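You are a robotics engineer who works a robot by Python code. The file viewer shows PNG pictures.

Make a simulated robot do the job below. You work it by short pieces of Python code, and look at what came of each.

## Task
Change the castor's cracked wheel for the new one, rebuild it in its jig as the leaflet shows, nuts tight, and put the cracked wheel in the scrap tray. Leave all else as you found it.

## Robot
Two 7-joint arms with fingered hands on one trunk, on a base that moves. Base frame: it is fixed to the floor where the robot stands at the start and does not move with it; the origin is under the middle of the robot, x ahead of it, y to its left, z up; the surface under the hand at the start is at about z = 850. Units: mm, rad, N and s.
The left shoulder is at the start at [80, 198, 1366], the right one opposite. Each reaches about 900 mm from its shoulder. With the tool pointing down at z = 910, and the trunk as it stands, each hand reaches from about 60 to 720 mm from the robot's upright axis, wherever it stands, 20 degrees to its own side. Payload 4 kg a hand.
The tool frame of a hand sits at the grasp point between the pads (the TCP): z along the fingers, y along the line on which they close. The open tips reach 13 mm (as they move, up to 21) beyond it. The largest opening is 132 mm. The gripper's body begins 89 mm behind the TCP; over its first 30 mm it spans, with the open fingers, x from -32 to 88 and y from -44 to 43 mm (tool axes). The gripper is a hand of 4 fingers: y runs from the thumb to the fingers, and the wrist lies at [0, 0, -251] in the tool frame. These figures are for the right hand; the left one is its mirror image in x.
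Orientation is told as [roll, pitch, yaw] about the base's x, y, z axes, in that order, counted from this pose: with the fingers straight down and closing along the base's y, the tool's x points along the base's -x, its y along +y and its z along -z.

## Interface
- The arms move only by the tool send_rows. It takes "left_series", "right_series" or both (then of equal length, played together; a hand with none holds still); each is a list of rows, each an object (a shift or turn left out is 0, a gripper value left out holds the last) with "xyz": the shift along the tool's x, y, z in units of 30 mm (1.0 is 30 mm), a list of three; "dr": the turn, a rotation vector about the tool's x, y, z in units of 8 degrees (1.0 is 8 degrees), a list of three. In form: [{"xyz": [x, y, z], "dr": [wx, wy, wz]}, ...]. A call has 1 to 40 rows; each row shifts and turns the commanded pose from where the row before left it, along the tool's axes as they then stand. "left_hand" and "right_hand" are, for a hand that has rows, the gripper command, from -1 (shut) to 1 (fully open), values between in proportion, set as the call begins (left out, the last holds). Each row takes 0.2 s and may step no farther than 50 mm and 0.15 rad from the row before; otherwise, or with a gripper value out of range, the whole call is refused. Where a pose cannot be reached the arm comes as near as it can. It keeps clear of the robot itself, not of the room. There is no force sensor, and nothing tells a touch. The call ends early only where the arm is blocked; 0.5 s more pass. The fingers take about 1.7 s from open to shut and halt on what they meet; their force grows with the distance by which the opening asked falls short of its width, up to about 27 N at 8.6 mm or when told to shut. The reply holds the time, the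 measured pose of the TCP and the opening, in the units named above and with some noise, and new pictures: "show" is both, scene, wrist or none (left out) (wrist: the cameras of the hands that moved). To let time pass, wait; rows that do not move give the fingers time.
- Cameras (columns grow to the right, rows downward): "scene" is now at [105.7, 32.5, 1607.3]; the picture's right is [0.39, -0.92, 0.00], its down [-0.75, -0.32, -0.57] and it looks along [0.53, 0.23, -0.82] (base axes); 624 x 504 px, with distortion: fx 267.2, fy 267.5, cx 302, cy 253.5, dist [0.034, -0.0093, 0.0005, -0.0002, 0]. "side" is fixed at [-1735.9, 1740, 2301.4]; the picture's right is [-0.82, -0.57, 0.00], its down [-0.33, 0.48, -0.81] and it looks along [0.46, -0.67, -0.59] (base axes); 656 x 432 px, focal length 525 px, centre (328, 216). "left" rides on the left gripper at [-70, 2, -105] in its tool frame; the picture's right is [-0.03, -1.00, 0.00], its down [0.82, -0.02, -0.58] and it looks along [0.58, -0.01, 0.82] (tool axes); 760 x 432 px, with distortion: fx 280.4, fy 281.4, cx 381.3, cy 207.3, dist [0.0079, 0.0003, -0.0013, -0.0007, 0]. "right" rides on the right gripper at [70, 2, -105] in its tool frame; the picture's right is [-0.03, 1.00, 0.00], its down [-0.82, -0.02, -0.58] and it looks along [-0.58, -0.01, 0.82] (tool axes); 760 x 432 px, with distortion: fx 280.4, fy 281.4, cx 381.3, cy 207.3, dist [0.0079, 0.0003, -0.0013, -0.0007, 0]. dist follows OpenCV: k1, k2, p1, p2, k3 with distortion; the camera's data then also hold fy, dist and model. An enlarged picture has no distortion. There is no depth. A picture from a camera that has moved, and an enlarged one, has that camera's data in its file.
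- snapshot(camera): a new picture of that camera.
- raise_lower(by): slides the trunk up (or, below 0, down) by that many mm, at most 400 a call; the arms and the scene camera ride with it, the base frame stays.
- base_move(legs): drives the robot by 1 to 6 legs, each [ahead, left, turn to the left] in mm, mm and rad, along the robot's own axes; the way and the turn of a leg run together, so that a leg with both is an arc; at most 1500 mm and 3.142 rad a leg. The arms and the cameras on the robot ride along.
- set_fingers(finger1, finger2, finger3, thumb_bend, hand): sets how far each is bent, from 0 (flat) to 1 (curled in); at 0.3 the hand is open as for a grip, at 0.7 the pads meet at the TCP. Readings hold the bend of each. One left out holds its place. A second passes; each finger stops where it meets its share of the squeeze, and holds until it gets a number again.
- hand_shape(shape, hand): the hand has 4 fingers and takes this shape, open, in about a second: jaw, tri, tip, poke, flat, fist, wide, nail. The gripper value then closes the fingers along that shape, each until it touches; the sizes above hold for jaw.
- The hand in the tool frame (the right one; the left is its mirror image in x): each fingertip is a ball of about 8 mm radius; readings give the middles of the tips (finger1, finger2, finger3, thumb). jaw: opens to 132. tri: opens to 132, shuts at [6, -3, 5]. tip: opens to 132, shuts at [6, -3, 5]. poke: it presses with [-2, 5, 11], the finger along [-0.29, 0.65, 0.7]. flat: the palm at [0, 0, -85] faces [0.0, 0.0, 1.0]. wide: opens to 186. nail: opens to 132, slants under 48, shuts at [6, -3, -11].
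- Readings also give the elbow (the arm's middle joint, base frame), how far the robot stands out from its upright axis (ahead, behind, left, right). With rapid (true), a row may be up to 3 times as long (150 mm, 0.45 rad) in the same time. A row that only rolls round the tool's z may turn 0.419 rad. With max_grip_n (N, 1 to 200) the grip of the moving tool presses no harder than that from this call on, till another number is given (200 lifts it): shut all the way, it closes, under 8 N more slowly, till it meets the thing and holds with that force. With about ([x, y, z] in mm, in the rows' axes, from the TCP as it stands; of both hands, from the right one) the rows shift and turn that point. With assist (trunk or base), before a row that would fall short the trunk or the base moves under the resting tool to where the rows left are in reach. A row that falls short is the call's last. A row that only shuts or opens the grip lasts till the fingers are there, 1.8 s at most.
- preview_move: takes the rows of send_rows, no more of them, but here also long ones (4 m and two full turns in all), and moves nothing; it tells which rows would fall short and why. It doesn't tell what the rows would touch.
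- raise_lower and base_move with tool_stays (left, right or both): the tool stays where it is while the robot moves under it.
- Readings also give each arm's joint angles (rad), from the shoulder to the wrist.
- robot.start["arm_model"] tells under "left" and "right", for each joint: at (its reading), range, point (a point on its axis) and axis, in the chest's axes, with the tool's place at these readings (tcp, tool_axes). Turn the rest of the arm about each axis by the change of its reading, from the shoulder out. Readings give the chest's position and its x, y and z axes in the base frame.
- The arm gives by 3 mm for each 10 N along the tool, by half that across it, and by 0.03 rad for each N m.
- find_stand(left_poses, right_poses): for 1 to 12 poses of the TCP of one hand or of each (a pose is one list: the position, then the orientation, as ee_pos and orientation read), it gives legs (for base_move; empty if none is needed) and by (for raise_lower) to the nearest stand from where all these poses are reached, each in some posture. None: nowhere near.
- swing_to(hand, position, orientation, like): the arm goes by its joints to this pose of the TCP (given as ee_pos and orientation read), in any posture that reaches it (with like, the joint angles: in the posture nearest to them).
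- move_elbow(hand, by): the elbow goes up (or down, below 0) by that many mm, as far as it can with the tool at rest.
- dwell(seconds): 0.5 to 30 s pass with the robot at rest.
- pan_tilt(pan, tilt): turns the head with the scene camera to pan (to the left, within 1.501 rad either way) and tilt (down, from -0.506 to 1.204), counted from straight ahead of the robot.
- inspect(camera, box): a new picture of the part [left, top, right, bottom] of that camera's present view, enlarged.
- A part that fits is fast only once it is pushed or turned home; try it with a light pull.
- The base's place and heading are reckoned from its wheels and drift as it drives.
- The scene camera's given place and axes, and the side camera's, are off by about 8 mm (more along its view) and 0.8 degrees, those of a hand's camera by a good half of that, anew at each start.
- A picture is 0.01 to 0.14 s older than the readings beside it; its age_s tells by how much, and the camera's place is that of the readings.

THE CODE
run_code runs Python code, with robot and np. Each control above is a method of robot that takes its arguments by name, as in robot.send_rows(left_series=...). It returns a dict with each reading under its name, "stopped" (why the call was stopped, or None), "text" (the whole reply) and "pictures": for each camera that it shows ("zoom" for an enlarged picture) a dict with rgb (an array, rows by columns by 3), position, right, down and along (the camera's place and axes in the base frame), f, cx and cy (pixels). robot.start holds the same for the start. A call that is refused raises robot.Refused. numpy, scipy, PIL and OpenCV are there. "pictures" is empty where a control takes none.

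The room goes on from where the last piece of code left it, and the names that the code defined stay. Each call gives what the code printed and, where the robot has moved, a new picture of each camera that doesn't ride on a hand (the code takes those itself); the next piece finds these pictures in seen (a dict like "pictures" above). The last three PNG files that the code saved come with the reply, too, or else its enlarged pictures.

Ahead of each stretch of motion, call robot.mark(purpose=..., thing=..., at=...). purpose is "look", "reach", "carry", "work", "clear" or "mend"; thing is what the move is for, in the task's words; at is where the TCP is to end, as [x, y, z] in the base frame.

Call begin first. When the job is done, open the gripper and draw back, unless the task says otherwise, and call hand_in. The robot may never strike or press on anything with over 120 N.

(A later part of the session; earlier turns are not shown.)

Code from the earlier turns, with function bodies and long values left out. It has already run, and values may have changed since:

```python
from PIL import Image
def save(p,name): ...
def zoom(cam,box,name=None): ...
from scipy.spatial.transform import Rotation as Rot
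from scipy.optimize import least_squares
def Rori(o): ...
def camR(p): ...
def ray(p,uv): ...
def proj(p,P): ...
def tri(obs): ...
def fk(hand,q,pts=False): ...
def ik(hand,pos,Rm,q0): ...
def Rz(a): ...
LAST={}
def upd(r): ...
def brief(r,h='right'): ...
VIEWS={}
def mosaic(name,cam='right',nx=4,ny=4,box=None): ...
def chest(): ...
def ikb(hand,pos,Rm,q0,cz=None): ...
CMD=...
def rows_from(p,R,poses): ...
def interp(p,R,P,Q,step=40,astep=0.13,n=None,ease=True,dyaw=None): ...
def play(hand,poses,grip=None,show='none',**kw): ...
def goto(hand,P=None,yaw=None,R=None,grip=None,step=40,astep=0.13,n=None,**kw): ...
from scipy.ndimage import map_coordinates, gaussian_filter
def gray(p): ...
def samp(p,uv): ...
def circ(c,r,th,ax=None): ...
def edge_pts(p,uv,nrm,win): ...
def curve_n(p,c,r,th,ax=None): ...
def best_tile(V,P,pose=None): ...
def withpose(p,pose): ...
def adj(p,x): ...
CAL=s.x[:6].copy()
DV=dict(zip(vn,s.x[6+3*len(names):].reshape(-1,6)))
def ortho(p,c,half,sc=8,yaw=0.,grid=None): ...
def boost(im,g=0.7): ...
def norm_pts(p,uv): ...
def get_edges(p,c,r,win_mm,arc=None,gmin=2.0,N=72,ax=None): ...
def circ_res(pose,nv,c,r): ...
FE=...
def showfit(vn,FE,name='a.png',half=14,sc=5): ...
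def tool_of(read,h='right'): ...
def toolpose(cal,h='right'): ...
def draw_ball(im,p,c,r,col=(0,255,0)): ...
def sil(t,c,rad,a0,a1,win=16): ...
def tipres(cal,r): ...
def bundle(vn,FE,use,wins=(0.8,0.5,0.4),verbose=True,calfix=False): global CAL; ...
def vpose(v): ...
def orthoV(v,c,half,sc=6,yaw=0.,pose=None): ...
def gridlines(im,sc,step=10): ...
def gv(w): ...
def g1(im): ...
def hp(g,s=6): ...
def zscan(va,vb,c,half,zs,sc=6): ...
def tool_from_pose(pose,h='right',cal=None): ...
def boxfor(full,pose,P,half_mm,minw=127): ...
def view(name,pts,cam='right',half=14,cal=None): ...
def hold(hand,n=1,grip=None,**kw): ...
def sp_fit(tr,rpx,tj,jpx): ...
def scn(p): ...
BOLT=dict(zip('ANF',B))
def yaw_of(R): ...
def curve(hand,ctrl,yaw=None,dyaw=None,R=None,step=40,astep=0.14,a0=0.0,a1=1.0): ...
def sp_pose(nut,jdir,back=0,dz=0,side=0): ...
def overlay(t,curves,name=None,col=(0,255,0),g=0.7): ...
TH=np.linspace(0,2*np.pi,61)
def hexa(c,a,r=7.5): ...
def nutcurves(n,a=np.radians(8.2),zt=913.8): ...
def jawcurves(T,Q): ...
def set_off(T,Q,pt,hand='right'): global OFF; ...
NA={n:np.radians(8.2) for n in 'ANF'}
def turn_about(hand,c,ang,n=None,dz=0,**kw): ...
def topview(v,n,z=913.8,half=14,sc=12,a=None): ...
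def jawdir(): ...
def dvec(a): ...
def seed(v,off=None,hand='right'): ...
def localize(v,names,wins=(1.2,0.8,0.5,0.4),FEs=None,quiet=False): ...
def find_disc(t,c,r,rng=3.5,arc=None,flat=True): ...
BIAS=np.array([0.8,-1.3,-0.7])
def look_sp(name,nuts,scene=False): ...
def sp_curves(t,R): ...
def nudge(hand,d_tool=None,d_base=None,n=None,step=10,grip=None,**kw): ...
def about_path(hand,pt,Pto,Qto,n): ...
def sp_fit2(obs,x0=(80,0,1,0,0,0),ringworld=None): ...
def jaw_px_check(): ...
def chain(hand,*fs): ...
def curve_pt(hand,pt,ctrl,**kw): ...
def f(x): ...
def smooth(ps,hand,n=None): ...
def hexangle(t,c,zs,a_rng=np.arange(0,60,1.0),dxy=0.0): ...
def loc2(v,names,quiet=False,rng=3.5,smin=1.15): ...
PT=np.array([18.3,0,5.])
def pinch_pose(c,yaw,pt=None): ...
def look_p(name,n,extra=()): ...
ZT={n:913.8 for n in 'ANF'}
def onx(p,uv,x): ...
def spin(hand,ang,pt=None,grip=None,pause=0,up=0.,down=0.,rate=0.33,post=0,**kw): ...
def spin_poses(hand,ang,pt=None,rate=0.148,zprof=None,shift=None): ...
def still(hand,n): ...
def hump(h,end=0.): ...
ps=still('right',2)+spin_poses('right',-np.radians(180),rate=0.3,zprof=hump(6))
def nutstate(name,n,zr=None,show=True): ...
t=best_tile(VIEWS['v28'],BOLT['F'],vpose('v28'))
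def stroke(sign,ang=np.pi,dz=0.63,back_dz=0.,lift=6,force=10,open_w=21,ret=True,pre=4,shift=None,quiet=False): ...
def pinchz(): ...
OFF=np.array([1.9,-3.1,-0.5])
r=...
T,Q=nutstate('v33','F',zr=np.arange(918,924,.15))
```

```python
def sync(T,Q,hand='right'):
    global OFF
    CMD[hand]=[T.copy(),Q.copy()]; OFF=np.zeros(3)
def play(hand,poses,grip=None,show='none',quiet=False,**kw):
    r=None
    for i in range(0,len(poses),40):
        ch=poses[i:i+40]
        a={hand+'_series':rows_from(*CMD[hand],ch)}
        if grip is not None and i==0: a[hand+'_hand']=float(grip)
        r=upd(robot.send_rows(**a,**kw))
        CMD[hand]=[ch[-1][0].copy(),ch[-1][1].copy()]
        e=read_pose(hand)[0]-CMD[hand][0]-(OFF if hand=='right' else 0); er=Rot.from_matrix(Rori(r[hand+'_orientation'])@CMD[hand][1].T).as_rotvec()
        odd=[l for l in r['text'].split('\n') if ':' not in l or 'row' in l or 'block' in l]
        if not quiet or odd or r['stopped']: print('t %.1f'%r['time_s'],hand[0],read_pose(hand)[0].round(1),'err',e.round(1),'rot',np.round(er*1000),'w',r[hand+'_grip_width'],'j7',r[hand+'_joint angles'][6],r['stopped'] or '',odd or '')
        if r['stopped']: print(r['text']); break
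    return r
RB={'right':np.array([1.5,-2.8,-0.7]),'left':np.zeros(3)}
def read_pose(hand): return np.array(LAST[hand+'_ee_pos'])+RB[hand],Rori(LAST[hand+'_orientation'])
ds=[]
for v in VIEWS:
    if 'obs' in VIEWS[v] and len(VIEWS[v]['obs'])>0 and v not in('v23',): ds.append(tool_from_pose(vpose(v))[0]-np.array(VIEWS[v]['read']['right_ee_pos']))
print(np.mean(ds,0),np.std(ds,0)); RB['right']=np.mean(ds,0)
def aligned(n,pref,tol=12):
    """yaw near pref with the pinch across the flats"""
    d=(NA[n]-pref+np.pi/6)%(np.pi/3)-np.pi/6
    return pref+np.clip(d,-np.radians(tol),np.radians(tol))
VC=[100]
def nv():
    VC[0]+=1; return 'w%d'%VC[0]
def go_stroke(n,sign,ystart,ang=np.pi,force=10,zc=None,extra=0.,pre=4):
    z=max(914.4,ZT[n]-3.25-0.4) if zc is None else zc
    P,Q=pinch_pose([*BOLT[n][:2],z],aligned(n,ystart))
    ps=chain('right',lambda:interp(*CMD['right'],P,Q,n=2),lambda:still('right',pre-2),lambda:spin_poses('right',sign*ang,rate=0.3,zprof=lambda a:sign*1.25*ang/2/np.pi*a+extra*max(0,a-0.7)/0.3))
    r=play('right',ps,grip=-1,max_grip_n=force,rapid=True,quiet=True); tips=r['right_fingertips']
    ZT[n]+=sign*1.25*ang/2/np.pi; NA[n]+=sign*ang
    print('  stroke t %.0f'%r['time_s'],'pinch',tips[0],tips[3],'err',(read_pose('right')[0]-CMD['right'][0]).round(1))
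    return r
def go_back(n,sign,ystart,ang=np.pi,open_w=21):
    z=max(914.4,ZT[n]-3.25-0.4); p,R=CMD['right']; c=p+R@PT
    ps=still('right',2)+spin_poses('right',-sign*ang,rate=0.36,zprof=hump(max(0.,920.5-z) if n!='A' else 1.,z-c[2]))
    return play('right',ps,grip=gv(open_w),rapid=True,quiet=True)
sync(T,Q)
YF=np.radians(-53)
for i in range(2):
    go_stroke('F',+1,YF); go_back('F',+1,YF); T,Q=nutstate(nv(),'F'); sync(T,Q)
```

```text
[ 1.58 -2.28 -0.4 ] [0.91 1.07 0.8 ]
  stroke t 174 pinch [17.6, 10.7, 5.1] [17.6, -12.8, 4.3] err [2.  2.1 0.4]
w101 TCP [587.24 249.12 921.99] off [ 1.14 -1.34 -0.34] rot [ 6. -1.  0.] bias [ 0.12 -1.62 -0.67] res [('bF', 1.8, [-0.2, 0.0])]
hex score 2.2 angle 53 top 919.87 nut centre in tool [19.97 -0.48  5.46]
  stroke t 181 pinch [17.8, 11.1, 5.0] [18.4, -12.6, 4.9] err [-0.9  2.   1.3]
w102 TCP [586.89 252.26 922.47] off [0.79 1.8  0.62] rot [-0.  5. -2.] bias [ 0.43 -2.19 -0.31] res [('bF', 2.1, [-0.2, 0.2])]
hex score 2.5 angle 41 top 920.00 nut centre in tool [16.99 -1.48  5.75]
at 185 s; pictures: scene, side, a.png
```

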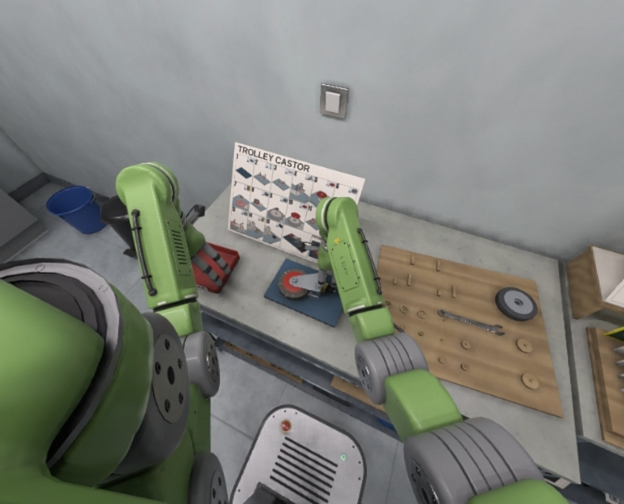

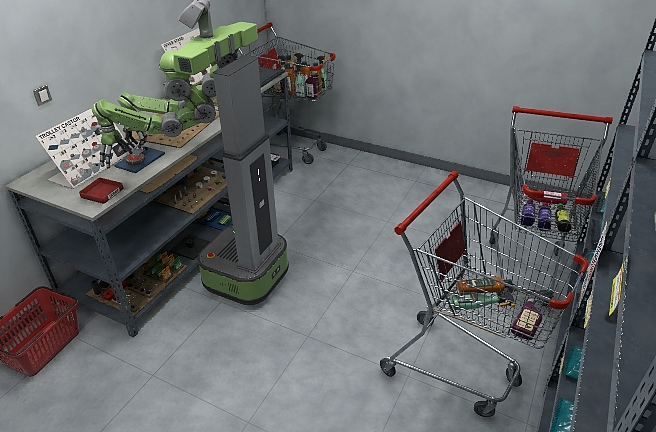

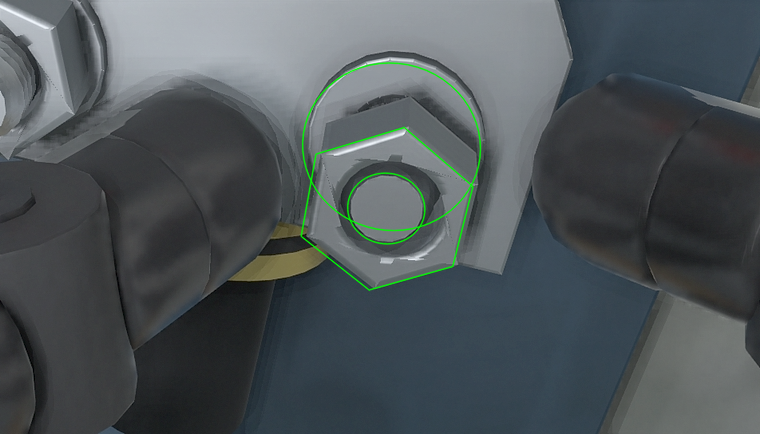

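```python
ZT['F']=920.0
yw=aligned('F',np.radians(-25),30); P,Q=pinch_pose([*BOLT['F'][:2],ZT['F']-3.25-0.3],yw)
c0=CMD['right'][0]+CMD['right'][1]@PT
r=play('right',spin_poses('right',yw-yaw_of(CMD['right'][1]),shift=P+Q@PT-c0))
T,Q=nutstate(nv(),'F'); sync(T,Q)
P,Q=pinch_pose([*BOLT['F'][:2],920-3.25-0.3],aligned('F',yw))
r=play('right',[(P,Q)]*6,grip=-1,max_grip_n=8); print(r['right_fingertips'])
z1_=zoom('right',[320,115,447,187])
r=nudge('right',d_base=[0,0,3.5],n=2); print(r['right_fingertips'])
z2_=zoom('right',[320,115,447,187])
Image.fromarray(boost(np.vstack([z1_['rgb'],z2_['rgb']]))).save('b.png')
```

```text
t 187.0 r [594.7 261.6 921.7] err [-1.   0.5  0.3] rot [ 2. -5.  5.] w 22.0 j7 1.869  
w103 TCP [594.29 260.89 922.3 ] off [-1.4  -0.22  0.88] rot [ 1. -6.  6.] bias [ 1.   -2.87 -0.28] res [('bF', 2.4, [-0.2, 0.2])]
hex score 2.7 angle 43 top 921.30 nut centre in tool [17.07  0.74  4.18]
t 188.7 r [597.  261.5 920.9] err [ 1.1 -0.2 -0.5] rot [-4. -2. -2.] w 7.4 j7 1.848  
[[17.9, 11.3, 5.1], [-18.3, 6.0, 4.3], [-18.6, -5.0, 5.2], [18.9, -12.6, 4.8]]
t 190.0 r [596.5 263.8 925.3] err [0.6 2.1 0.4] rot [-2. -3. -2.] w 7.3 j7 1.838  
[[17.9, 11.5, 4.8], [-18.3, 6.0, 4.3], [-18.6, -5.0, 5.2], [18.9, -12.6, 4.8]]
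at 190 s; pictures: scene, side, a.png, b.png
```

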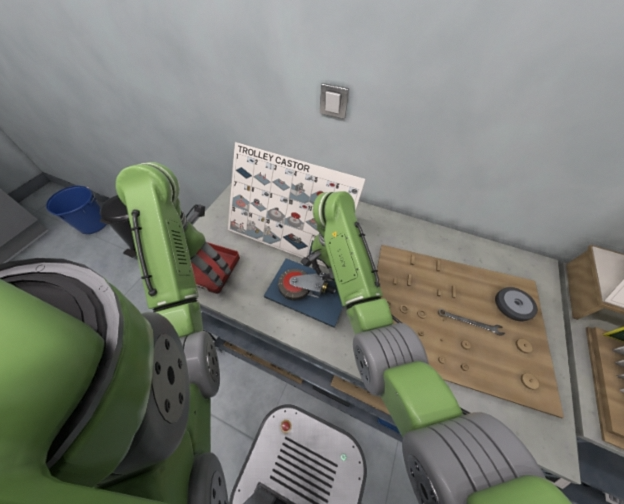

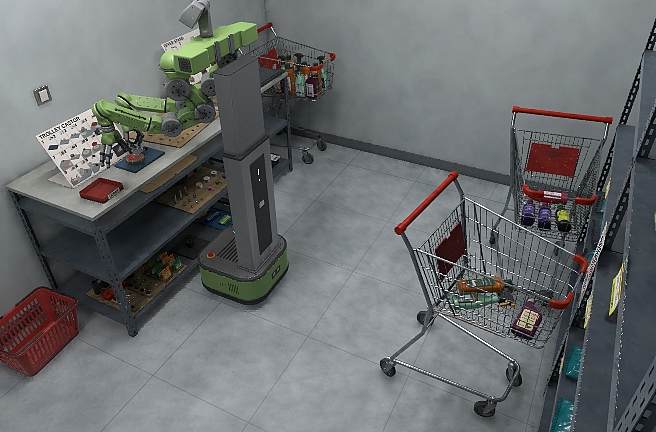

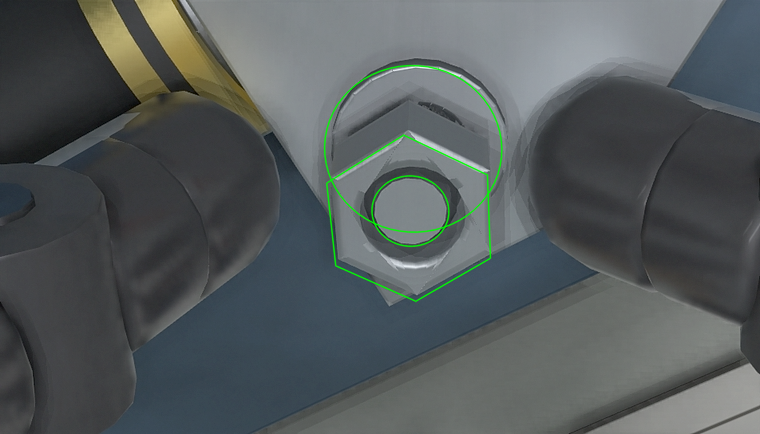

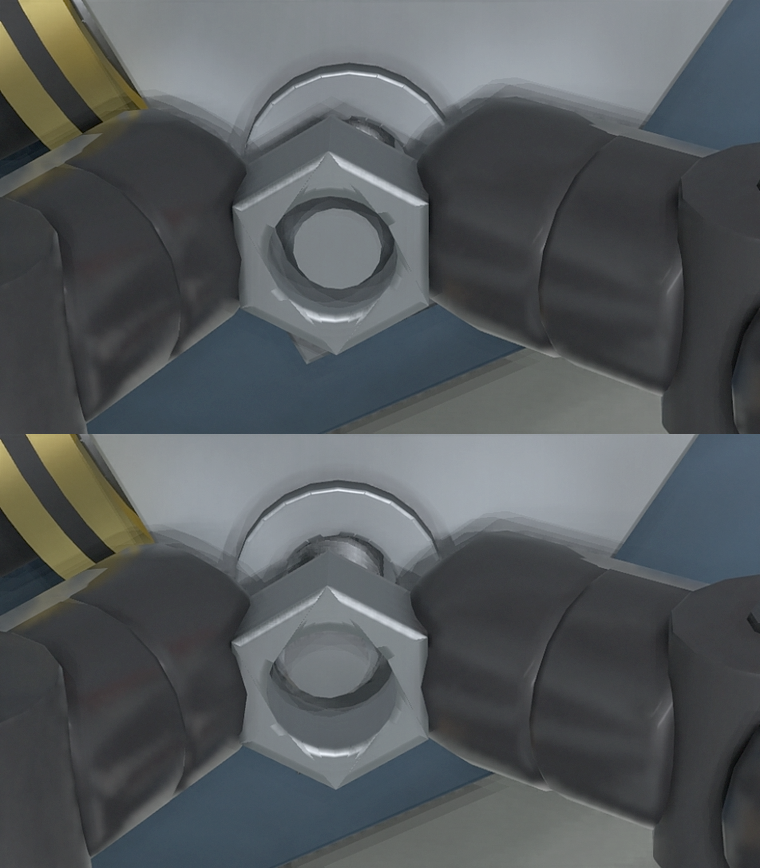

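```python
peds={'s1':(568.8,55.4),'s2':(581.7,7.1),'s3':(594.4,-41.1),'t1':(515.7,41.5),'t2':(528.5,-6.7),'t3':(541.6,-54.9),'m1':(555.2,-107.9),'m2':(569.5,-160.3)}
def inview(v,P,margin=25):
    t=best_tile(VIEWS[v],P,vpose(v)); u=proj(t,np.array(P,float)); H,W=t['rgb'].shape[:2]
    return t if (margin<u[0]<W-margin and margin<u[1]<H-margin) else None
ims=[]
for n,xy in peds.items():
    O=[];row=[]
    for v in ['v1','v3','v4','v5']:
        t=inview(v,[*xy,871.])
        if t is None: row.append(np.zeros((144,144,3),np.uint8)); continue
        row.append(ortho(t,[*xy,871],12,6,grid=[2.8]))
    ims.append(np.vstack(row))
Image.fromarray(boost(np.hstack(ims))).save('a.png')
```

```text
at 190 s; pictures: a.png
```

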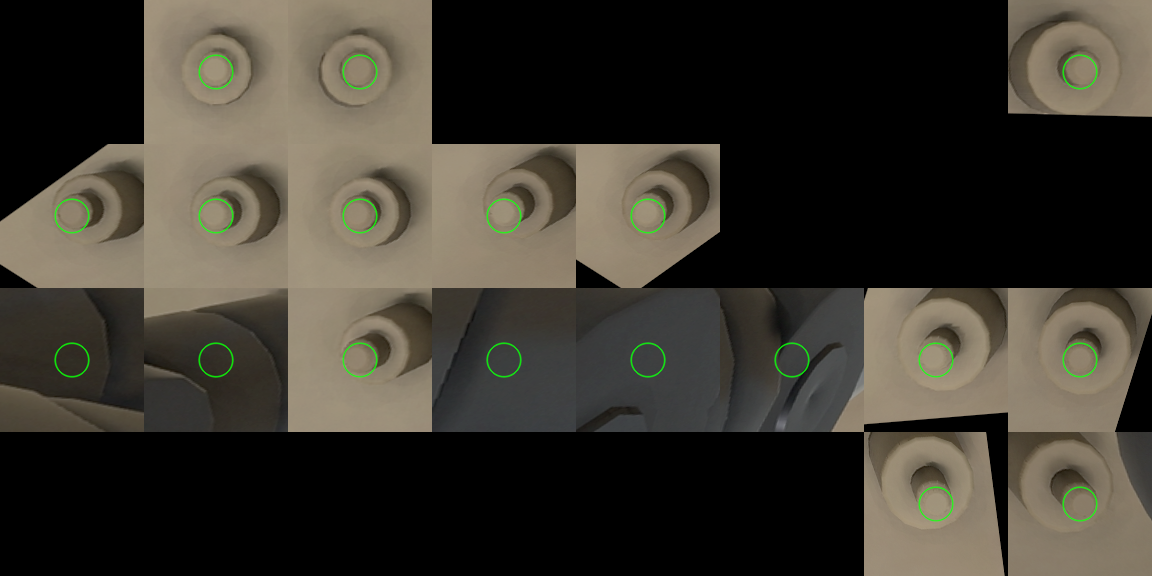

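```python
for n,xy in peds.items(): FE[n]=[np.array([*xy,871.2]),[2.4]]
def edge_score(t,P,Nn=None):
    """P: (k,m,3) points along k edges; mean root gradient across them"""
    if '_gx' not in t: t['_gy'],t['_gx']=np.gradient(gray(t).mean(-1))
    U=fproj(t,P); d=np.gradient(U,axis=-2); n=np.stack([d[...,1],-d[...,0]],-1); n/=np.linalg.norm(n,axis=-1,keepdims=True)+1e-9
    co=[U[...,1],U[...,0]]
    G=np.abs(map_coordinates(t['_gx'],co,order=1,mode='constant')*n[...,0]+map_coordinates(t['_gy'],co,order=1,mode='constant')*n[...,1])
    return np.sqrt(np.minimum(G,10))
def fproj(t,P):
    Qc=(P-t['position'])@camR(t); return np.stack([t['f']*Qc[...,0]/Qc[...,2]+t['cx'],t['f']*Qc[...,1]/Qc[...,2]+t['cy']],-1)
def fit_hex(t,c0,z,rng=3.,r=7.35,a0=None):
    s=np.linspace(0.12,0.88,9)[:,None]
    def pts(a):
        V=hexa([0,0,0],a,r); return np.stack([V[i]*(1-s)+V[i+1]*s for i in range(6)])
    best=(-1,); c=np.array(c0[:2],float); angs=np.radians(np.arange(0,60,3.)) if a0 is None else a0+np.radians(np.arange(-15,15.1,3))
    for st,rg in ((0.2,rng),(0.05,0.25)):
        g=np.arange(-rg,rg+1e-6,st); S=np.stack(np.meshgrid(g,g),-1).reshape(-1,2)+c; S=np.c_[S,np.full(len(S),z)]
        for a in angs:
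            sc=edge_score(t,pts(a)[None]+S[:,None,None,:]).mean((1,2)); k=np.argmax(sc)
            if sc[k]>best[0]: best=(sc[k],S[k],a)
        c=best[1][:2]; angs=best[2]+np.radians(np.arange(-3,3.1,1))
    return best
def held_nut(z=1.5,name='b.png'):
    zz=zoom('right',[320,115,447,187]); q=withpose(zz,toolpose(CAL)); b=fit_hex(q,[18.3,0],z)
    if name: overlay(q,[hexa(b[1],b[2],7.35)],name)
    print('held nut top',b[1],'angle %.0f score %.1f'%(np.degrees(b[2]),b[0])); return b[1]+[0,0,3.25]
HN=held_nut(1.5)
def carry_to(P,yaw,top,a0=0.1,a1=0.9,up=None,step=45,grip=None,dyaw=None,**kw):
    """arch from the commanded pose to P, leaving and arriving upright; about the height top"""
    p=CMD['right'][0]; P=np.array(P,float); d=P-p; d[2]=0
    c1=p.copy(); c1[2]=top+(top-p[2])*0.45; c2=P.copy(); c2[2]=top+(top-P[2])*0.45
    ps=curve('right',[c1,c2,P],yaw=yaw,dyaw=dyaw,step=step,a0=a0,a1=a1)
    return play('right',ps,grip=grip,**kw)
ypl=np.radians(-20); Q=Rori([0,0,ypl]); Pp=np.array([*peds['t1'],869.8])-Q@HN
robot.mark(purpose='carry',thing='far nut to its pedestal',at=Pp.tolist())
r=nudge('right',d_base=[0,0,12],n=1)
r=carry_to(Pp+[0,0,16],ypl,945)
def look_ped(n,show='a.png'):
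    v=nv(); view(v,[FE[n][0]],half=20); T,Q=loc2(v,[n],smin=0.9); t=best_tile(VIEWS[v],FE[n][0],vpose(v))
    if show: overlay(t,[circ(FE[n][0],2.4,TH),circ(FE[n][0]-[0,0,4.7],5.7,TH)],show)
    return T,Q
T,Q=look_ped('t1'); HN2=held_nut(1.5)
```

```text
held nut top [17.2  -0.45  1.5 ] angle 0 score 2.6
t 190.6 r [597.2 262.5 937.2] err [1.3 0.8 0.3] rot [-2. -4. -2.] w 7.3 j7 1.798  
t 192.5 r [529.7  39.1 891.9] err [-2.3  3.1  1.4] rot [5. 1. 2.] w 7.3 j7 1.307  
w104 TCP [530.79  38.04 892.64] off [-1.22  2.    2.09] rot [2. 0. 1.] bias [ 0.8 -1.3 -0.7] res []
held nut top [17.65 -0.35  1.5 ] angle 0 score 2.1
at 192 s; pictures: scene, side, a.png, b.png
```

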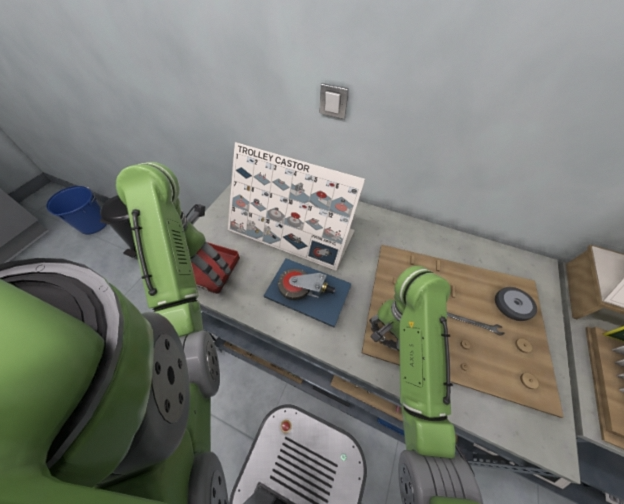

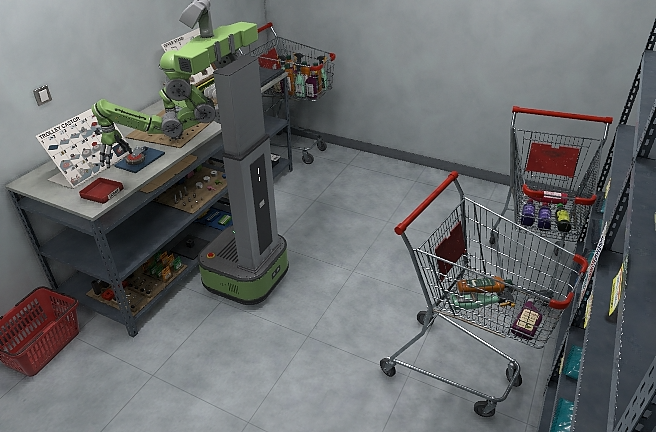

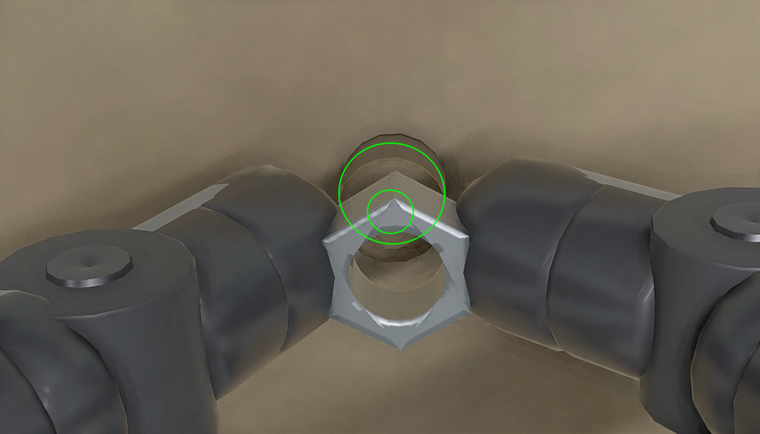

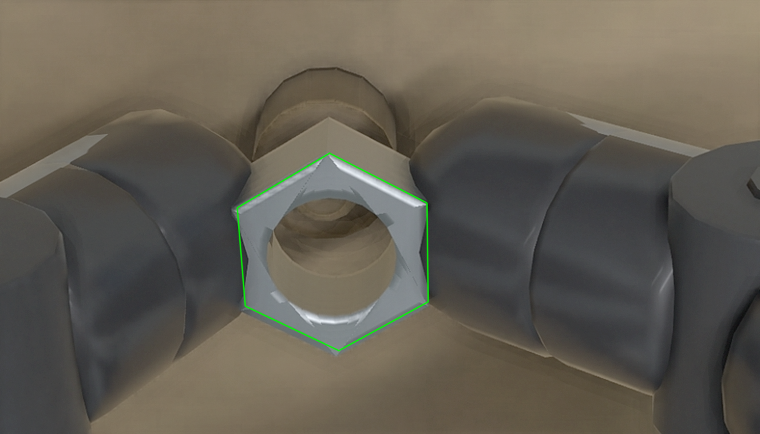

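```python
def arcpts(c,r,a0,a1,m=25): return circ(c,r,np.radians(np.linspace(a0,a1,m)))
def find_shift(t,curves,c,rng=3.5):
    """shift in the image that lays the 3-D curves on edges; returns where c is seen"""
    if '_gx' not in t: t['_gy'],t['_gx']=np.gradient(gray(t).mean(-1))
    U=[fproj(t,k) for k in curves]; n=[]
    for u in U:
        d=np.gradient(u,axis=0); m=np.c_[d[:,1],-d[:,0]]; n.append(m/np.linalg.norm(m,axis=1)[:,None])
    U=np.vstack(U); n=np.vstack(n); sc=t['f']/((np.array(c)-t['position'])@camR(t)[:,2]); m=int(rng*sc)
    def score(S):
        X=U[None]+S[:,None]; co=[X[...,1],X[...,0]]
        return np.sqrt(np.minimum(8,np.abs(map_coordinates(t['_gx'],co,order=1,mode='constant')*n[:,0]+map_coordinates(t['_gy'],co,order=1,mode='constant')*n[:,1]))).mean(1)
    a=np.arange(-m,m+1,1.); S=np.stack(np.meshgrid(a,a),-1).reshape(-1,2); b=S[np.argmax(score(S))]
    a=np.arange(-1,1.01,.2); S=b+np.stack(np.meshgrid(a,a),-1).reshape(-1,2); s=score(S)
    return fproj(t,np.array(c,float))+S[np.argmax(s)],s.max()
def loc3(v,items,quiet=False,rng=3.5,smin=1.0):
    """items: list of (name, centre, function of the bearing to the camera in degrees -> curves)"""
    full=VIEWS[v]['full']; D0=np.r_[camR(full).T@BIAS,0,0,0]; DV[v]=D0.copy(); pose=vpose(v); O=[]
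    for n,c,fn in items:
        t=best_tile(VIEWS[v],c,pose); d=pose[0]-c; cv=fn(np.degrees(np.arctan2(d[1],d[0])))
        uv,s=find_shift(t,cv,c,rng)
        if s>smin: O.append((t,uv,c,n,s,cv))
    def f(D):
        ps=adj(full,CAL+D); return np.concatenate([(D-D0)[:3]/0.8,D[3:]/2]+[(proj(withpose(o[0],ps),o[2])-o[1])/1.5 for o in O])
    s=least_squares(f,D0,loss='soft_l1'); DV[v]=s.x; T,Q=tool_from_pose(vpose(v)); VIEWS[v]['obs']=O
    if not quiet: print(v,'TCP',T,'off',T-VIEWS[v]['cmd'][0],'bias',camR(full)@s.x[:3],'res',[(o[3],float(round(o[4],1)),np.round(1.5*s.fun[6+2*i:8+2*i],1).tolist()) for i,o in enumerate(O)])
    return T,Q
PEDR={n:5.75 for n in peds}; PEDR.update(m1=7.7,m2=7.7)
def ped_item(n,w=65,top=True):
    xy=peds[n]; r_=PEDR[n]
    return (n,np.array([*xy,863.]),lambda b:[arcpts([*xy,860.],r_,b-w,b+w)]+([arcpts([*xy,866.5],r_,b-w,b+w)] if top else []))
def look_ped(n,show='a.png',**kw):
    v=nv(); it=ped_item(n,**kw); view(v,[it[1]],half=16); T,Q=loc3(v,[it]); t=best_tile(VIEWS[v],it[1],vpose(v))
    if show: overlay(t,[circ(FE[n][0],2.4,TH)]+(VIEWS[v]['obs'][0][5] if VIEWS[v]['obs'] else []),show)
    return T,Q
T,Q=look_ped('t1'); print(T+Q@HN2-[*peds['t1'],869.8])
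```

```text
w105 TCP [529.51  38.47 891.89] off [-2.5   2.43  1.34] bias [-0.41 -0.88 -1.4 ] res [('t1', 1.9, [-0.0, -0.2])]
[-2.9   2.68 17.37]
at 192 s; pictures: a.png
```

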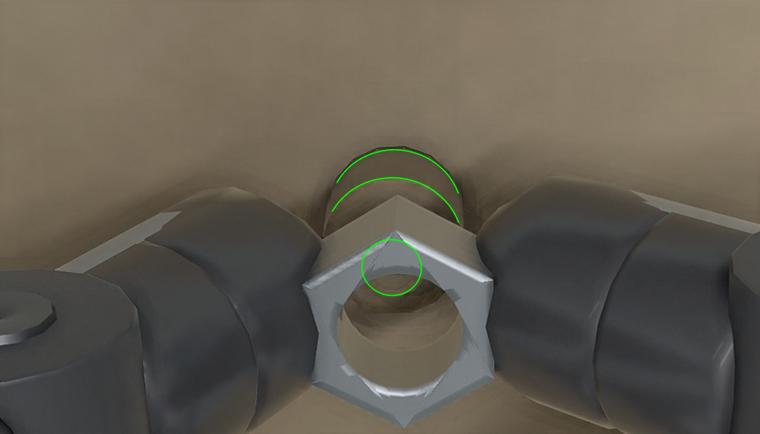

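```python
BIASJ=np.array([0.6,-1.7,-0.6]); BIASB=np.array([-0.2,-0.6,-0.4])
def place_pt(pt,target,n=2,yaw=None,grip=None,**kw):
    Q=Rori([0,0,yaw_of(CMD['right'][1]) if yaw is None else yaw])
    return goto('right',np.array(target,float)-Q@pt,R=Q,n=n,grip=grip,**kw)
BIAS=BIASB; T,Q=look_ped('t1',show=None); sync(T,Q)
r=place_pt(HN2,[*peds['t1'],869.8+7])
T,Q=look_ped('t1'); e=T+Q@HN2-[*peds['t1'],869.8]; print(e); sync(T,Q)
if np.linalg.norm(e[:2])<1.6:
    r=place_pt(HN2,[*peds['t1'],869.8+0.3],n=2)
    T,Q=look_ped('t1',show='b.png',top=False); print(T+Q@HN2-[*peds['t1'],869.8]); held_nut(1.5,'c.png')
```

```text
w106 TCP [529.27  38.61 892.75] off [-2.75  2.57  2.2 ] bias [-0.68 -0.71 -0.57] res [('t1', 1.9, [-0.1, -0.1])]
t 193.2 r [535.4  33.9 881.3] err [ 3.  -1.9 -0.2] rot [3. 2. 1.] w 7.3 j7 1.346  
w107 TCP [533.66  34.38 879.97] off [ 1.25 -1.43 -1.58] bias [ 0.36 -0.84 -0.12] res [('t1', 1.9, [-0.0, 0.2])]
[ 1.25 -1.43  5.44]
at 193 s; pictures: scene, side, a.png
```

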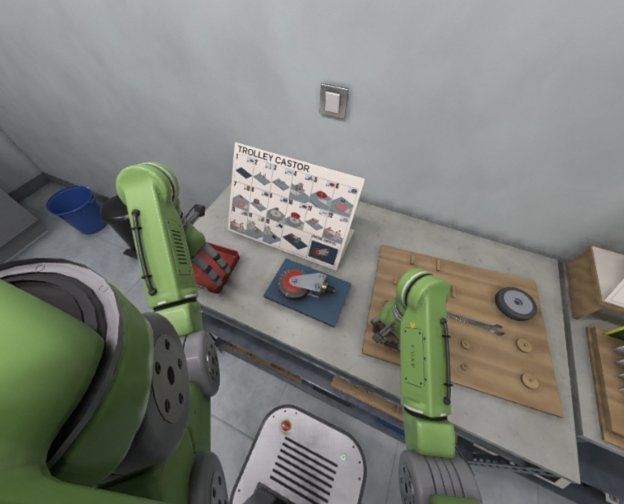

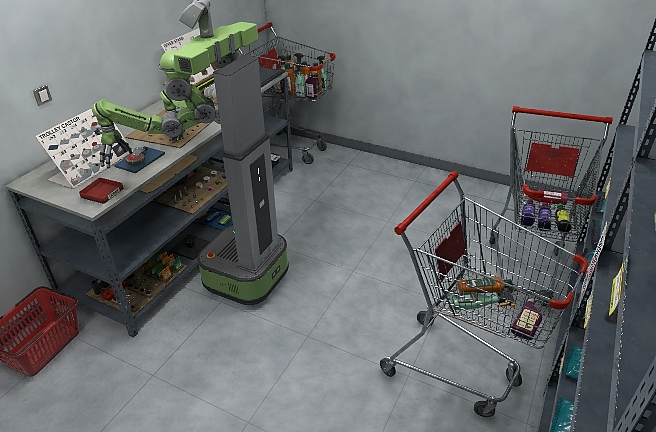

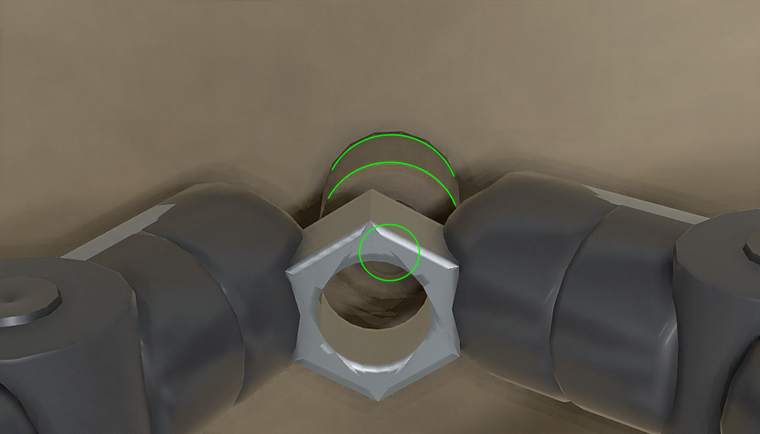

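```python
r=upd(robot.dwell(seconds=1.0)); print(read_pose('right')[0])
T,Q=look_ped('t1',show=None); print(T+Q@HN2-[*peds['t1'],869.8])
```

```text
[535.58  34.22 881.  ]
w108 TCP [533.63  34.03 879.6 ] off [-0.04 -0.35 -0.37] bias [ 0.04 -1.46 -0.14] res [('t1', 1.9, [-0.2, 0.1])]
[ 1.21 -1.79  5.06]
at 194 s; pictures: scene, side, 427_zoom.png
```

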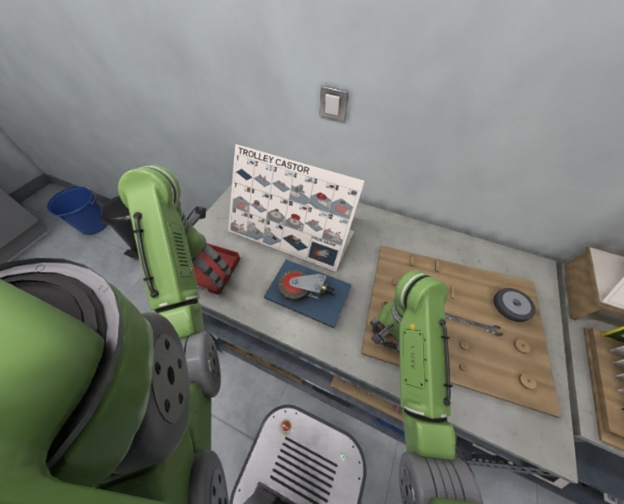

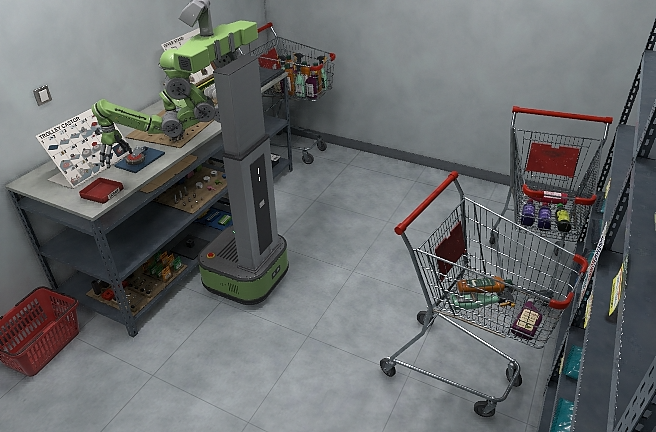

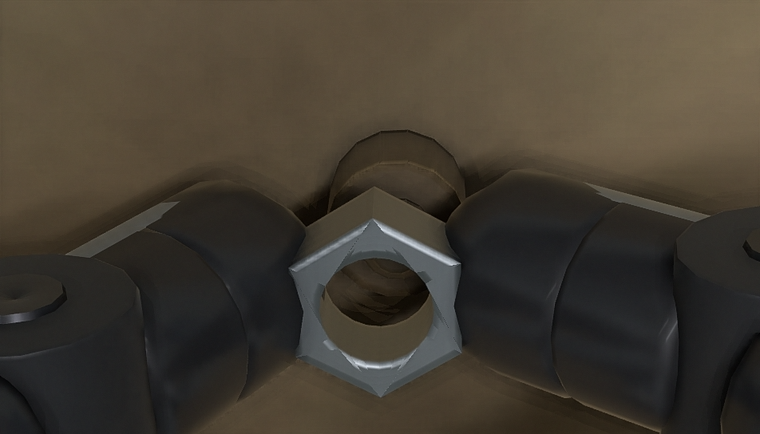

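```python
sync(T,Q)
def place_pt(pt,target,n=2,yaw=None,grip=None,settle=2,first=None,**kw):
    Q=Rori([0,0,yaw_of(CMD['right'][1]) if yaw is None else yaw]); P=np.array(target,float)-Q@pt
    ps=[]
    if first is not None:
        P1=P.copy(); P1[2]=CMD['right'][0][2]+first; ps=[(P1,Q)]+interp(P1,Q,P,Q,n=n)
    else: ps=interp(*CMD['right'],P,Q,n=n)
    return play('right',ps+[(P,Q)]*settle,grip=grip,**kw)
r=place_pt(HN2,[*peds['t1'],869.8+0.3],n=2,first=0.,settle=1)
T,Q=look_ped('t1',show='a.png',top=False); print(T+Q@HN2-[*peds['t1'],869.8]); held_nut(1.5,'b.png')
```

```text
t 195.2 r [534.4  34.8 875.7] err [ 2.  -1.   0.9] rot [5. 1. 0.] w 7.3 j7 1.442  
w109 TCP [533.82  35.41 874.  ] off [ 1.41 -0.41 -0.85] bias [ 1.3  -1.88  0.73] res [('t1', 2.7, [-0.1, 0.2])]
[ 1.41 -0.39 -0.54]
held nut top [17.15 -0.5   1.5 ] angle 0 score 2.4
at 195 s; pictures: scene, side, a.png, b.png
```

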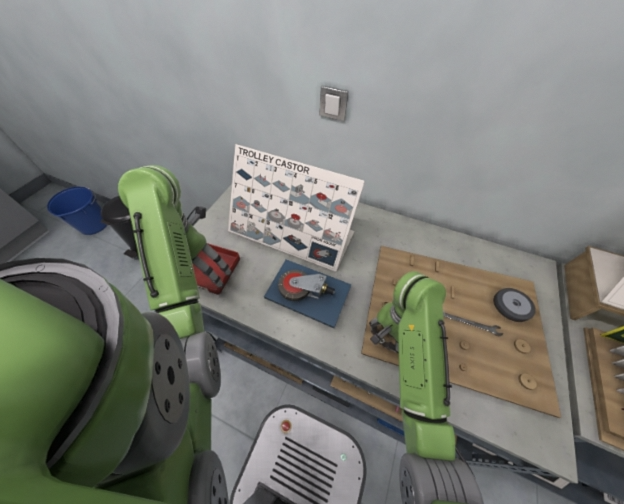

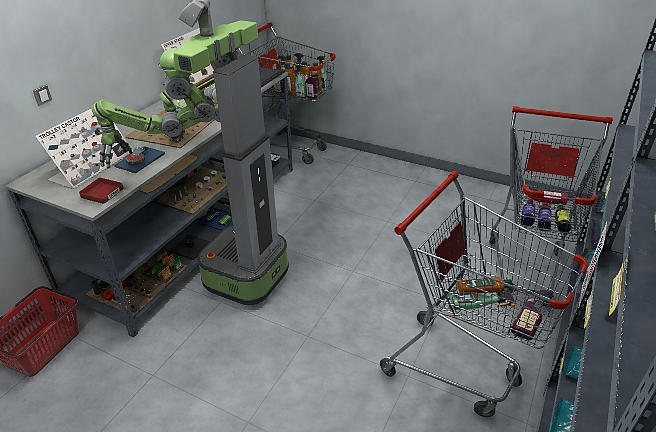

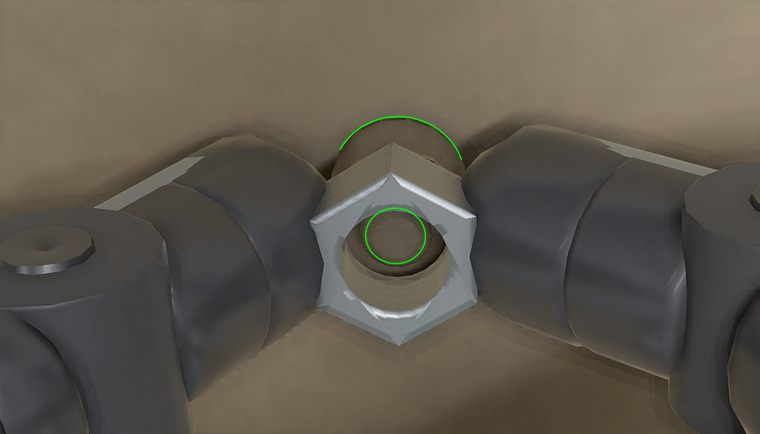

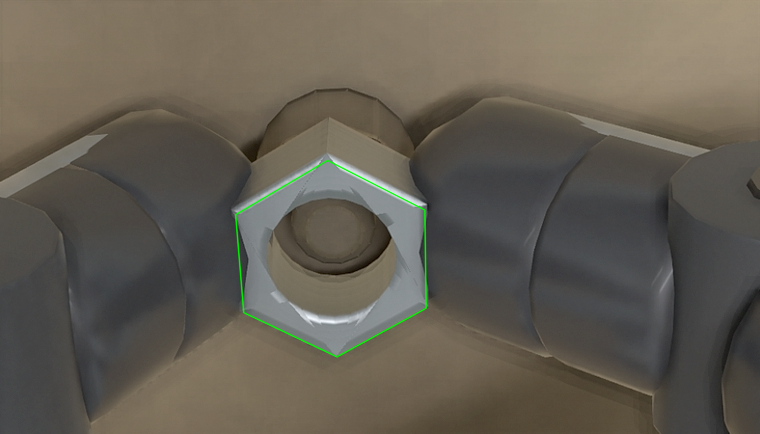

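```python
sync(T,Q)
robot.mark(purpose='reach',thing='near nut',at=[540,245,920])
r=play('right',still('right',2),grip=gv(21))
v=nv(); view(v,[FE['t1'][0]],half=16); save(VIEWS[v]['tiles'][0],'b.png')
NUTPLACE={'F':'t1'}
NA['N']=np.radians(57); ZT['N']=913.7; YN=np.radians(66)
P,Q=pinch_pose([*BOLT['N'][:2],924],aligned('N',YN))
def arch(P,yaw,top,a0=0.15,a1=0.9,step=45,dyaw=None,up=10,down=8):
    """straight up, an arch, straight down, as one flowing list of poses"""
    p,R=CMD['right']; P=np.array(P,float); p1=p+[0,0,up]; P1=P+[0,0,down]
    c1=p1.copy(); c1[2]=top+(top-p1[2])*0.33; c2=P1.copy(); c2[2]=top+(top-P1[2])*0.33
    ps=chain('right',lambda:[(p1,R)],lambda:curve('right',[c1,c2,P1],yaw=yaw,dyaw=dyaw,step=step,a0=a0,a1=a1))
    return ps+[(P,ps[-1][1])]
ps=arch(P,aligned('N',YN),960)
print(np.array([a for a,b in ps]).round(0).tolist())
r=play('right',ps+[ps[-1]]*2)
BIAS=BIASJ; T,Q=nutstate(nv(),'N')
```

```text
t 196.6 r [534.1  34.9 875.2] err [ 0.3 -0.5  1.2] rot [2. 2. 1.] w 22.4 j7 1.445  
[[534.0, 35.0, 884.0], [534.0, 39.0, 904.0], [536.0, 58.0, 930.0], [537.0, 76.0, 941.0], [539.0, 95.0, 948.0], [541.0, 115.0, 954.0], [542.0, 135.0, 958.0], [544.0, 156.0, 960.0], [546.0, 177.0, 961.0], [548.0, 197.0, 960.0], [550.0, 218.0, 959.0], [551.0, 239.0, 956.0], [553.0, 262.0, 950.0], [555.0, 278.0, 937.0], [555.0, 278.0, 929.0]]
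t 200.1 r [555.4 278.4 930. ] err [0.7 0.8 1. ] rot [-5. -2. -7.] w 22.4 j7 0.642  
w111 TCP [553.84 278.37 930.21] off [-0.85  0.8   1.21] rot [-4. -2. -5.] bias [ 0.6 -1.7 -0.6] res []
hex score 2.0 angle 57 top 913.95 nut centre in tool [18.45 -1.16 19.57]
at 200 s; pictures: scene, side, b.png, a.png
```

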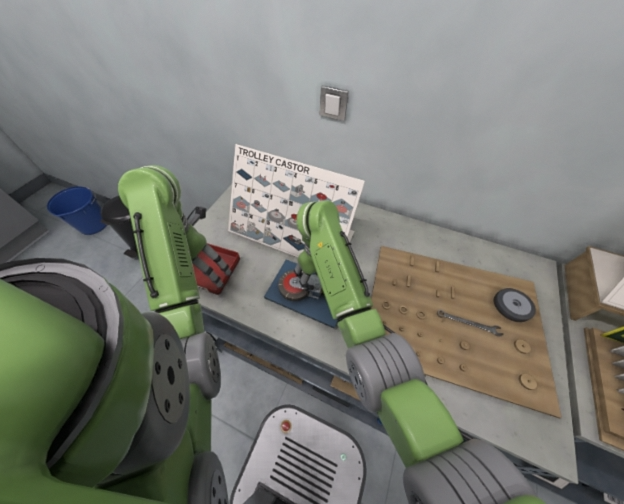

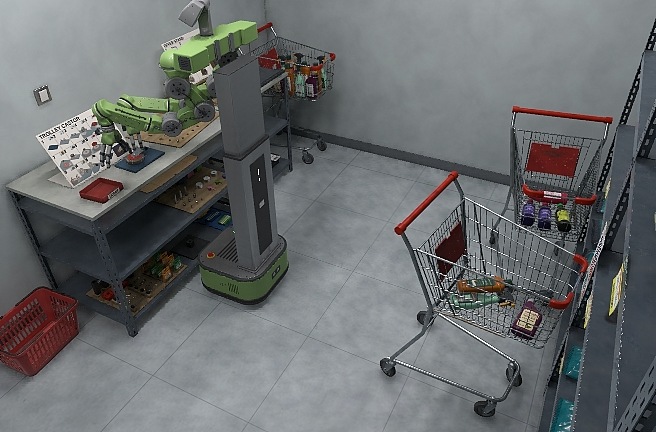

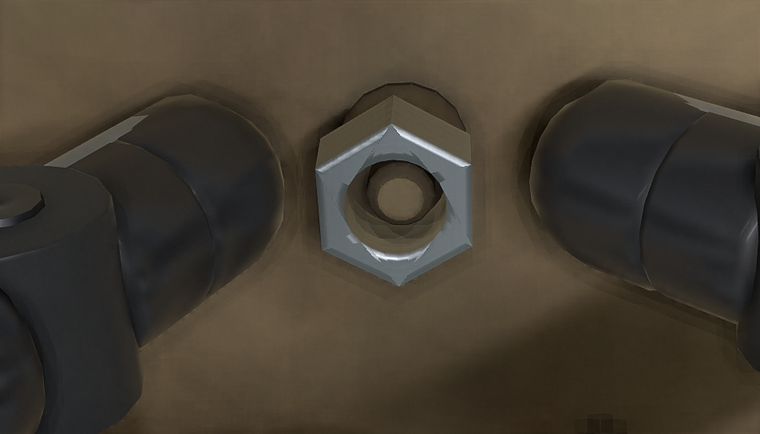

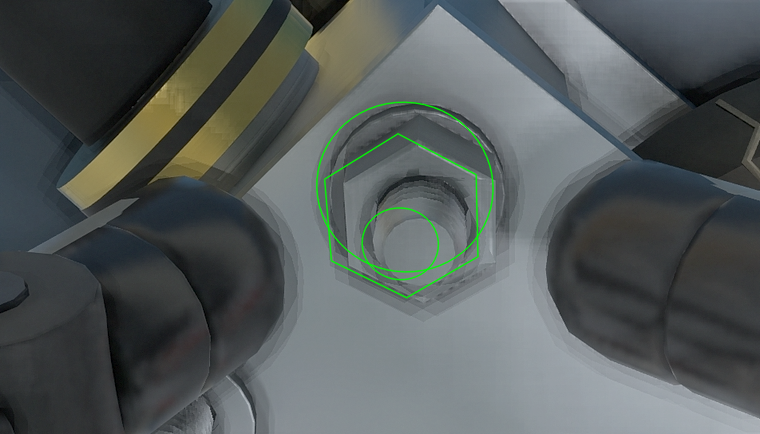

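```python
def bolt_item(n,washer=True,tip=True):
    b=BOLT[n]
    return ('b'+n,np.array([b[0],b[1],912.]),lambda a:([arcpts([b[0],b[1],905.8],8.0,a-70,a+70,30),arcpts([b[0],b[1],907.2],7.85,a-60,a+60,15)] if washer else [])+([arcpts(b,3.1,0,355,24)] if tip else []))
def nutstate(name,n,zr=None,show=True,quiet=False):
    view(name,[BOLT[n]-[0,0,2]],half=16); T,Q=loc3(name,[bolt_item(n)],quiet=quiet,rng=4.5); t=best_tile(VIEWS[name],BOLT[n],vpose(name))
    h=hexangle(t,BOLT[n],np.arange(ZT[n]-2,ZT[n]+1.5,.15) if zr is None else zr)
    NA[n]=np.radians(h[1]); ZT[n]=h[2]+0.4
    if show: overlay(t,nutcurves(n,NA[n],ZT[n]),'a.png')
    e=Q.T@(np.array([*BOLT[n][:2],ZT[n]-3.25])-T); print('hex score %.1f angle %.0f top %.2f'%(h[0],h[1],ZT[n]),'nut centre in tool',e.round(1),'found',[round(float(o[4]),1) for o in VIEWS[name]['obs']])
    return T,Q
T,Q=nutstate(nv(),'N')
```

```text
w112 TCP [554.49 277.32 930.01] off [-0.19 -0.26  1.01] bias [ 1.22 -2.69 -0.78] res [('bN', 2.2, [-0.2, -0.1])]
hex score 1.9 angle 57 top 914.00 nut centre in tool [17.9 -0.  19.3] found [2.2]
at 200 s; pictures: a.png
```

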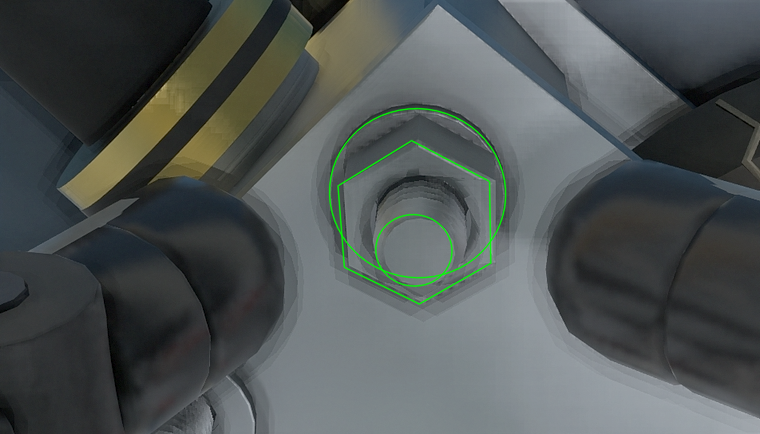

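```python
def sync(T,Q,hand='right',gain=1.0):
    global OFF
    p,R=CMD[hand]
    CMD[hand]=[p+gain*(T-p),Rot.from_rotvec(gain*Rot.from_matrix(Q@R.T).as_rotvec()).as_matrix()@R]; OFF=np.zeros(3)
def unscrew(n,ystart,ang,maxn,until=919.2):
    for i in range(maxn):
        r=go_stroke(n,+1,ystart,ang,force=8)
        if r['stopped']: return False
        r=go_back(n,+1,ystart,ang)
        if r['stopped']: return False
        T,Q=nutstate(nv(),n,quiet=True); sync(T,Q,gain=0.7)
        if not VIEWS['w%d'%VC[0]]['obs']: return False
        if ZT[n]>until: return True
    return False
sync(T,Q); ZT['N']=913.7
robot.mark(purpose='work',thing='unscrew the near nut',at=pinch_pose([*BOLT['N'][:2],914.4],np.radians(57))[0].tolist())
r=place_pt(PT,[*BOLT['N'][:2],914.4],n=2,settle=0)
YN=np.radians(62)
print(unscrew('N',YN,np.pi,5))
```

```text
t 201.0 r [555.5 281.2 919.8] err [0.7 3.7 0.4] rot [ 1.  0. -1.] w 22.6 j7 0.67  
  stroke t 205 pinch [17.7, 11.8, 5.5] [18.1, -12.2, 5.3] err [ 1.1  0.8 -0.2]
hex score 2.6 angle 52 top 913.77 nut centre in tool [18.4  0.1  9.4] found [2.1]
  stroke t 212 pinch [17.7, 10.3, 3.6] [18.1, -11.2, 3.7] err [-0.8  0.6  1.1]
hex score 2.0 angle 21 top 915.20 nut centre in tool [19.3 -1.7  8.3] found [2.1]
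  stroke t 219 pinch [17.6, 12.4, 3.1] [19.4, -11.9, 4.4] err [-0.7  0.5 -0.8]
hex score 1.6 angle 6 top 915.42 nut centre in tool [19.2 -1.3  7.5] found [1.9]
  stroke t 227 pinch [18.2, 11.9, 2.8] [18.7, -9.7, 3.7] err [-0.2  2.  -0. ]
hex score 1.9 angle 26 top 917.45 nut centre in tool [20.1 -0.9  5.1] found [2.0]
  stroke t 234 pinch [18.2, 13.0, 4.2] [19.0, -12.5, 4.6] err [ 0.3 -1.3  0.5]
hex score 2.3 angle 7 top 917.07 nut centre in tool [18.7  0.5  5.8] found [2.0]
False
at 238 s; pictures: scene, side, a.png
```

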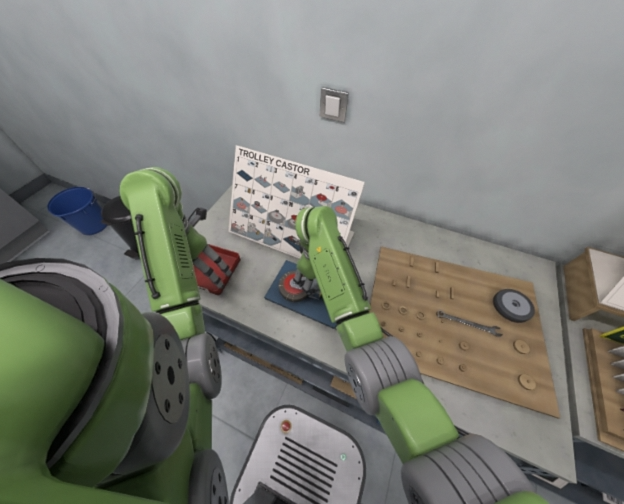

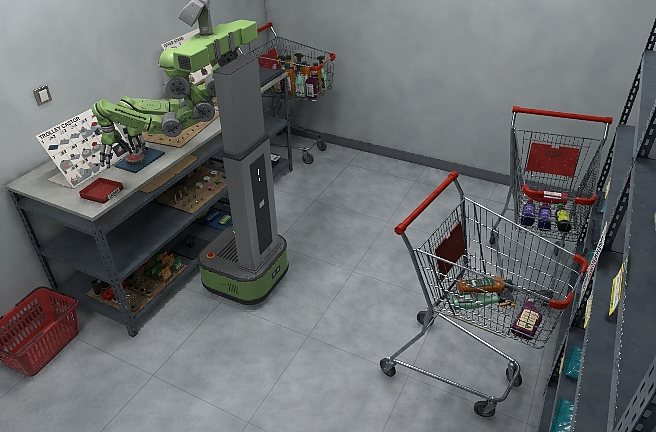

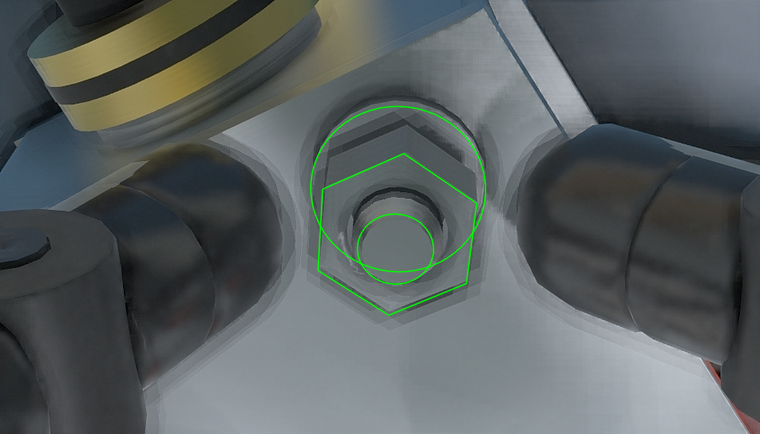

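```python
print(unscrew('N',YN,np.pi,5,until=919.5))
```

```text
stroke t 242 pinch [17.7, 10.2, 3.0] [19.3, -10.5, 4.1] err [-0.4  0.3  0.3]
hex score 1.3 angle 41 top 916.10 nut centre in tool [16.  -0.6  6.9] found [2.0]
  stroke t 249 pinch [18.9, 11.9, 4.5] [19.3, -12.0, 4.8] err [-0.1 -0.1 -0.8]
hex score 2.2 angle 48 top 918.27 nut centre in tool [17.8  0.5  5.3] found [2.2]
  stroke t 257 pinch [18.0, 10.9, 4.4] [17.4, -12.6, 3.8] err [ 0.9 -1.1 -1.4]
hex score 2.0 angle 42 top 918.95 nut centre in tool [18.8  0.8  3.9] found [2.4]
  stroke t 264 pinch [18.5, 11.7, 4.3] [19.7, -13.9, 4.0] err [-0.8 -0.2 -0.4]
hex score 1.8 angle 50 top 919.17 nut centre in tool [18.7  0.6  3.8] found [2.4]
  stroke t 271 pinch [17.9, 11.3, 4.4] [18.1, -13.9, 5.2] err [-1.5 -0.1 -0.1]
hex score 1.9 angle 42 top 920.90 nut centre in tool [16.3 -1.3  3.8] found [2.4]
True
at 275 s; pictures: scene, side, a.png
```

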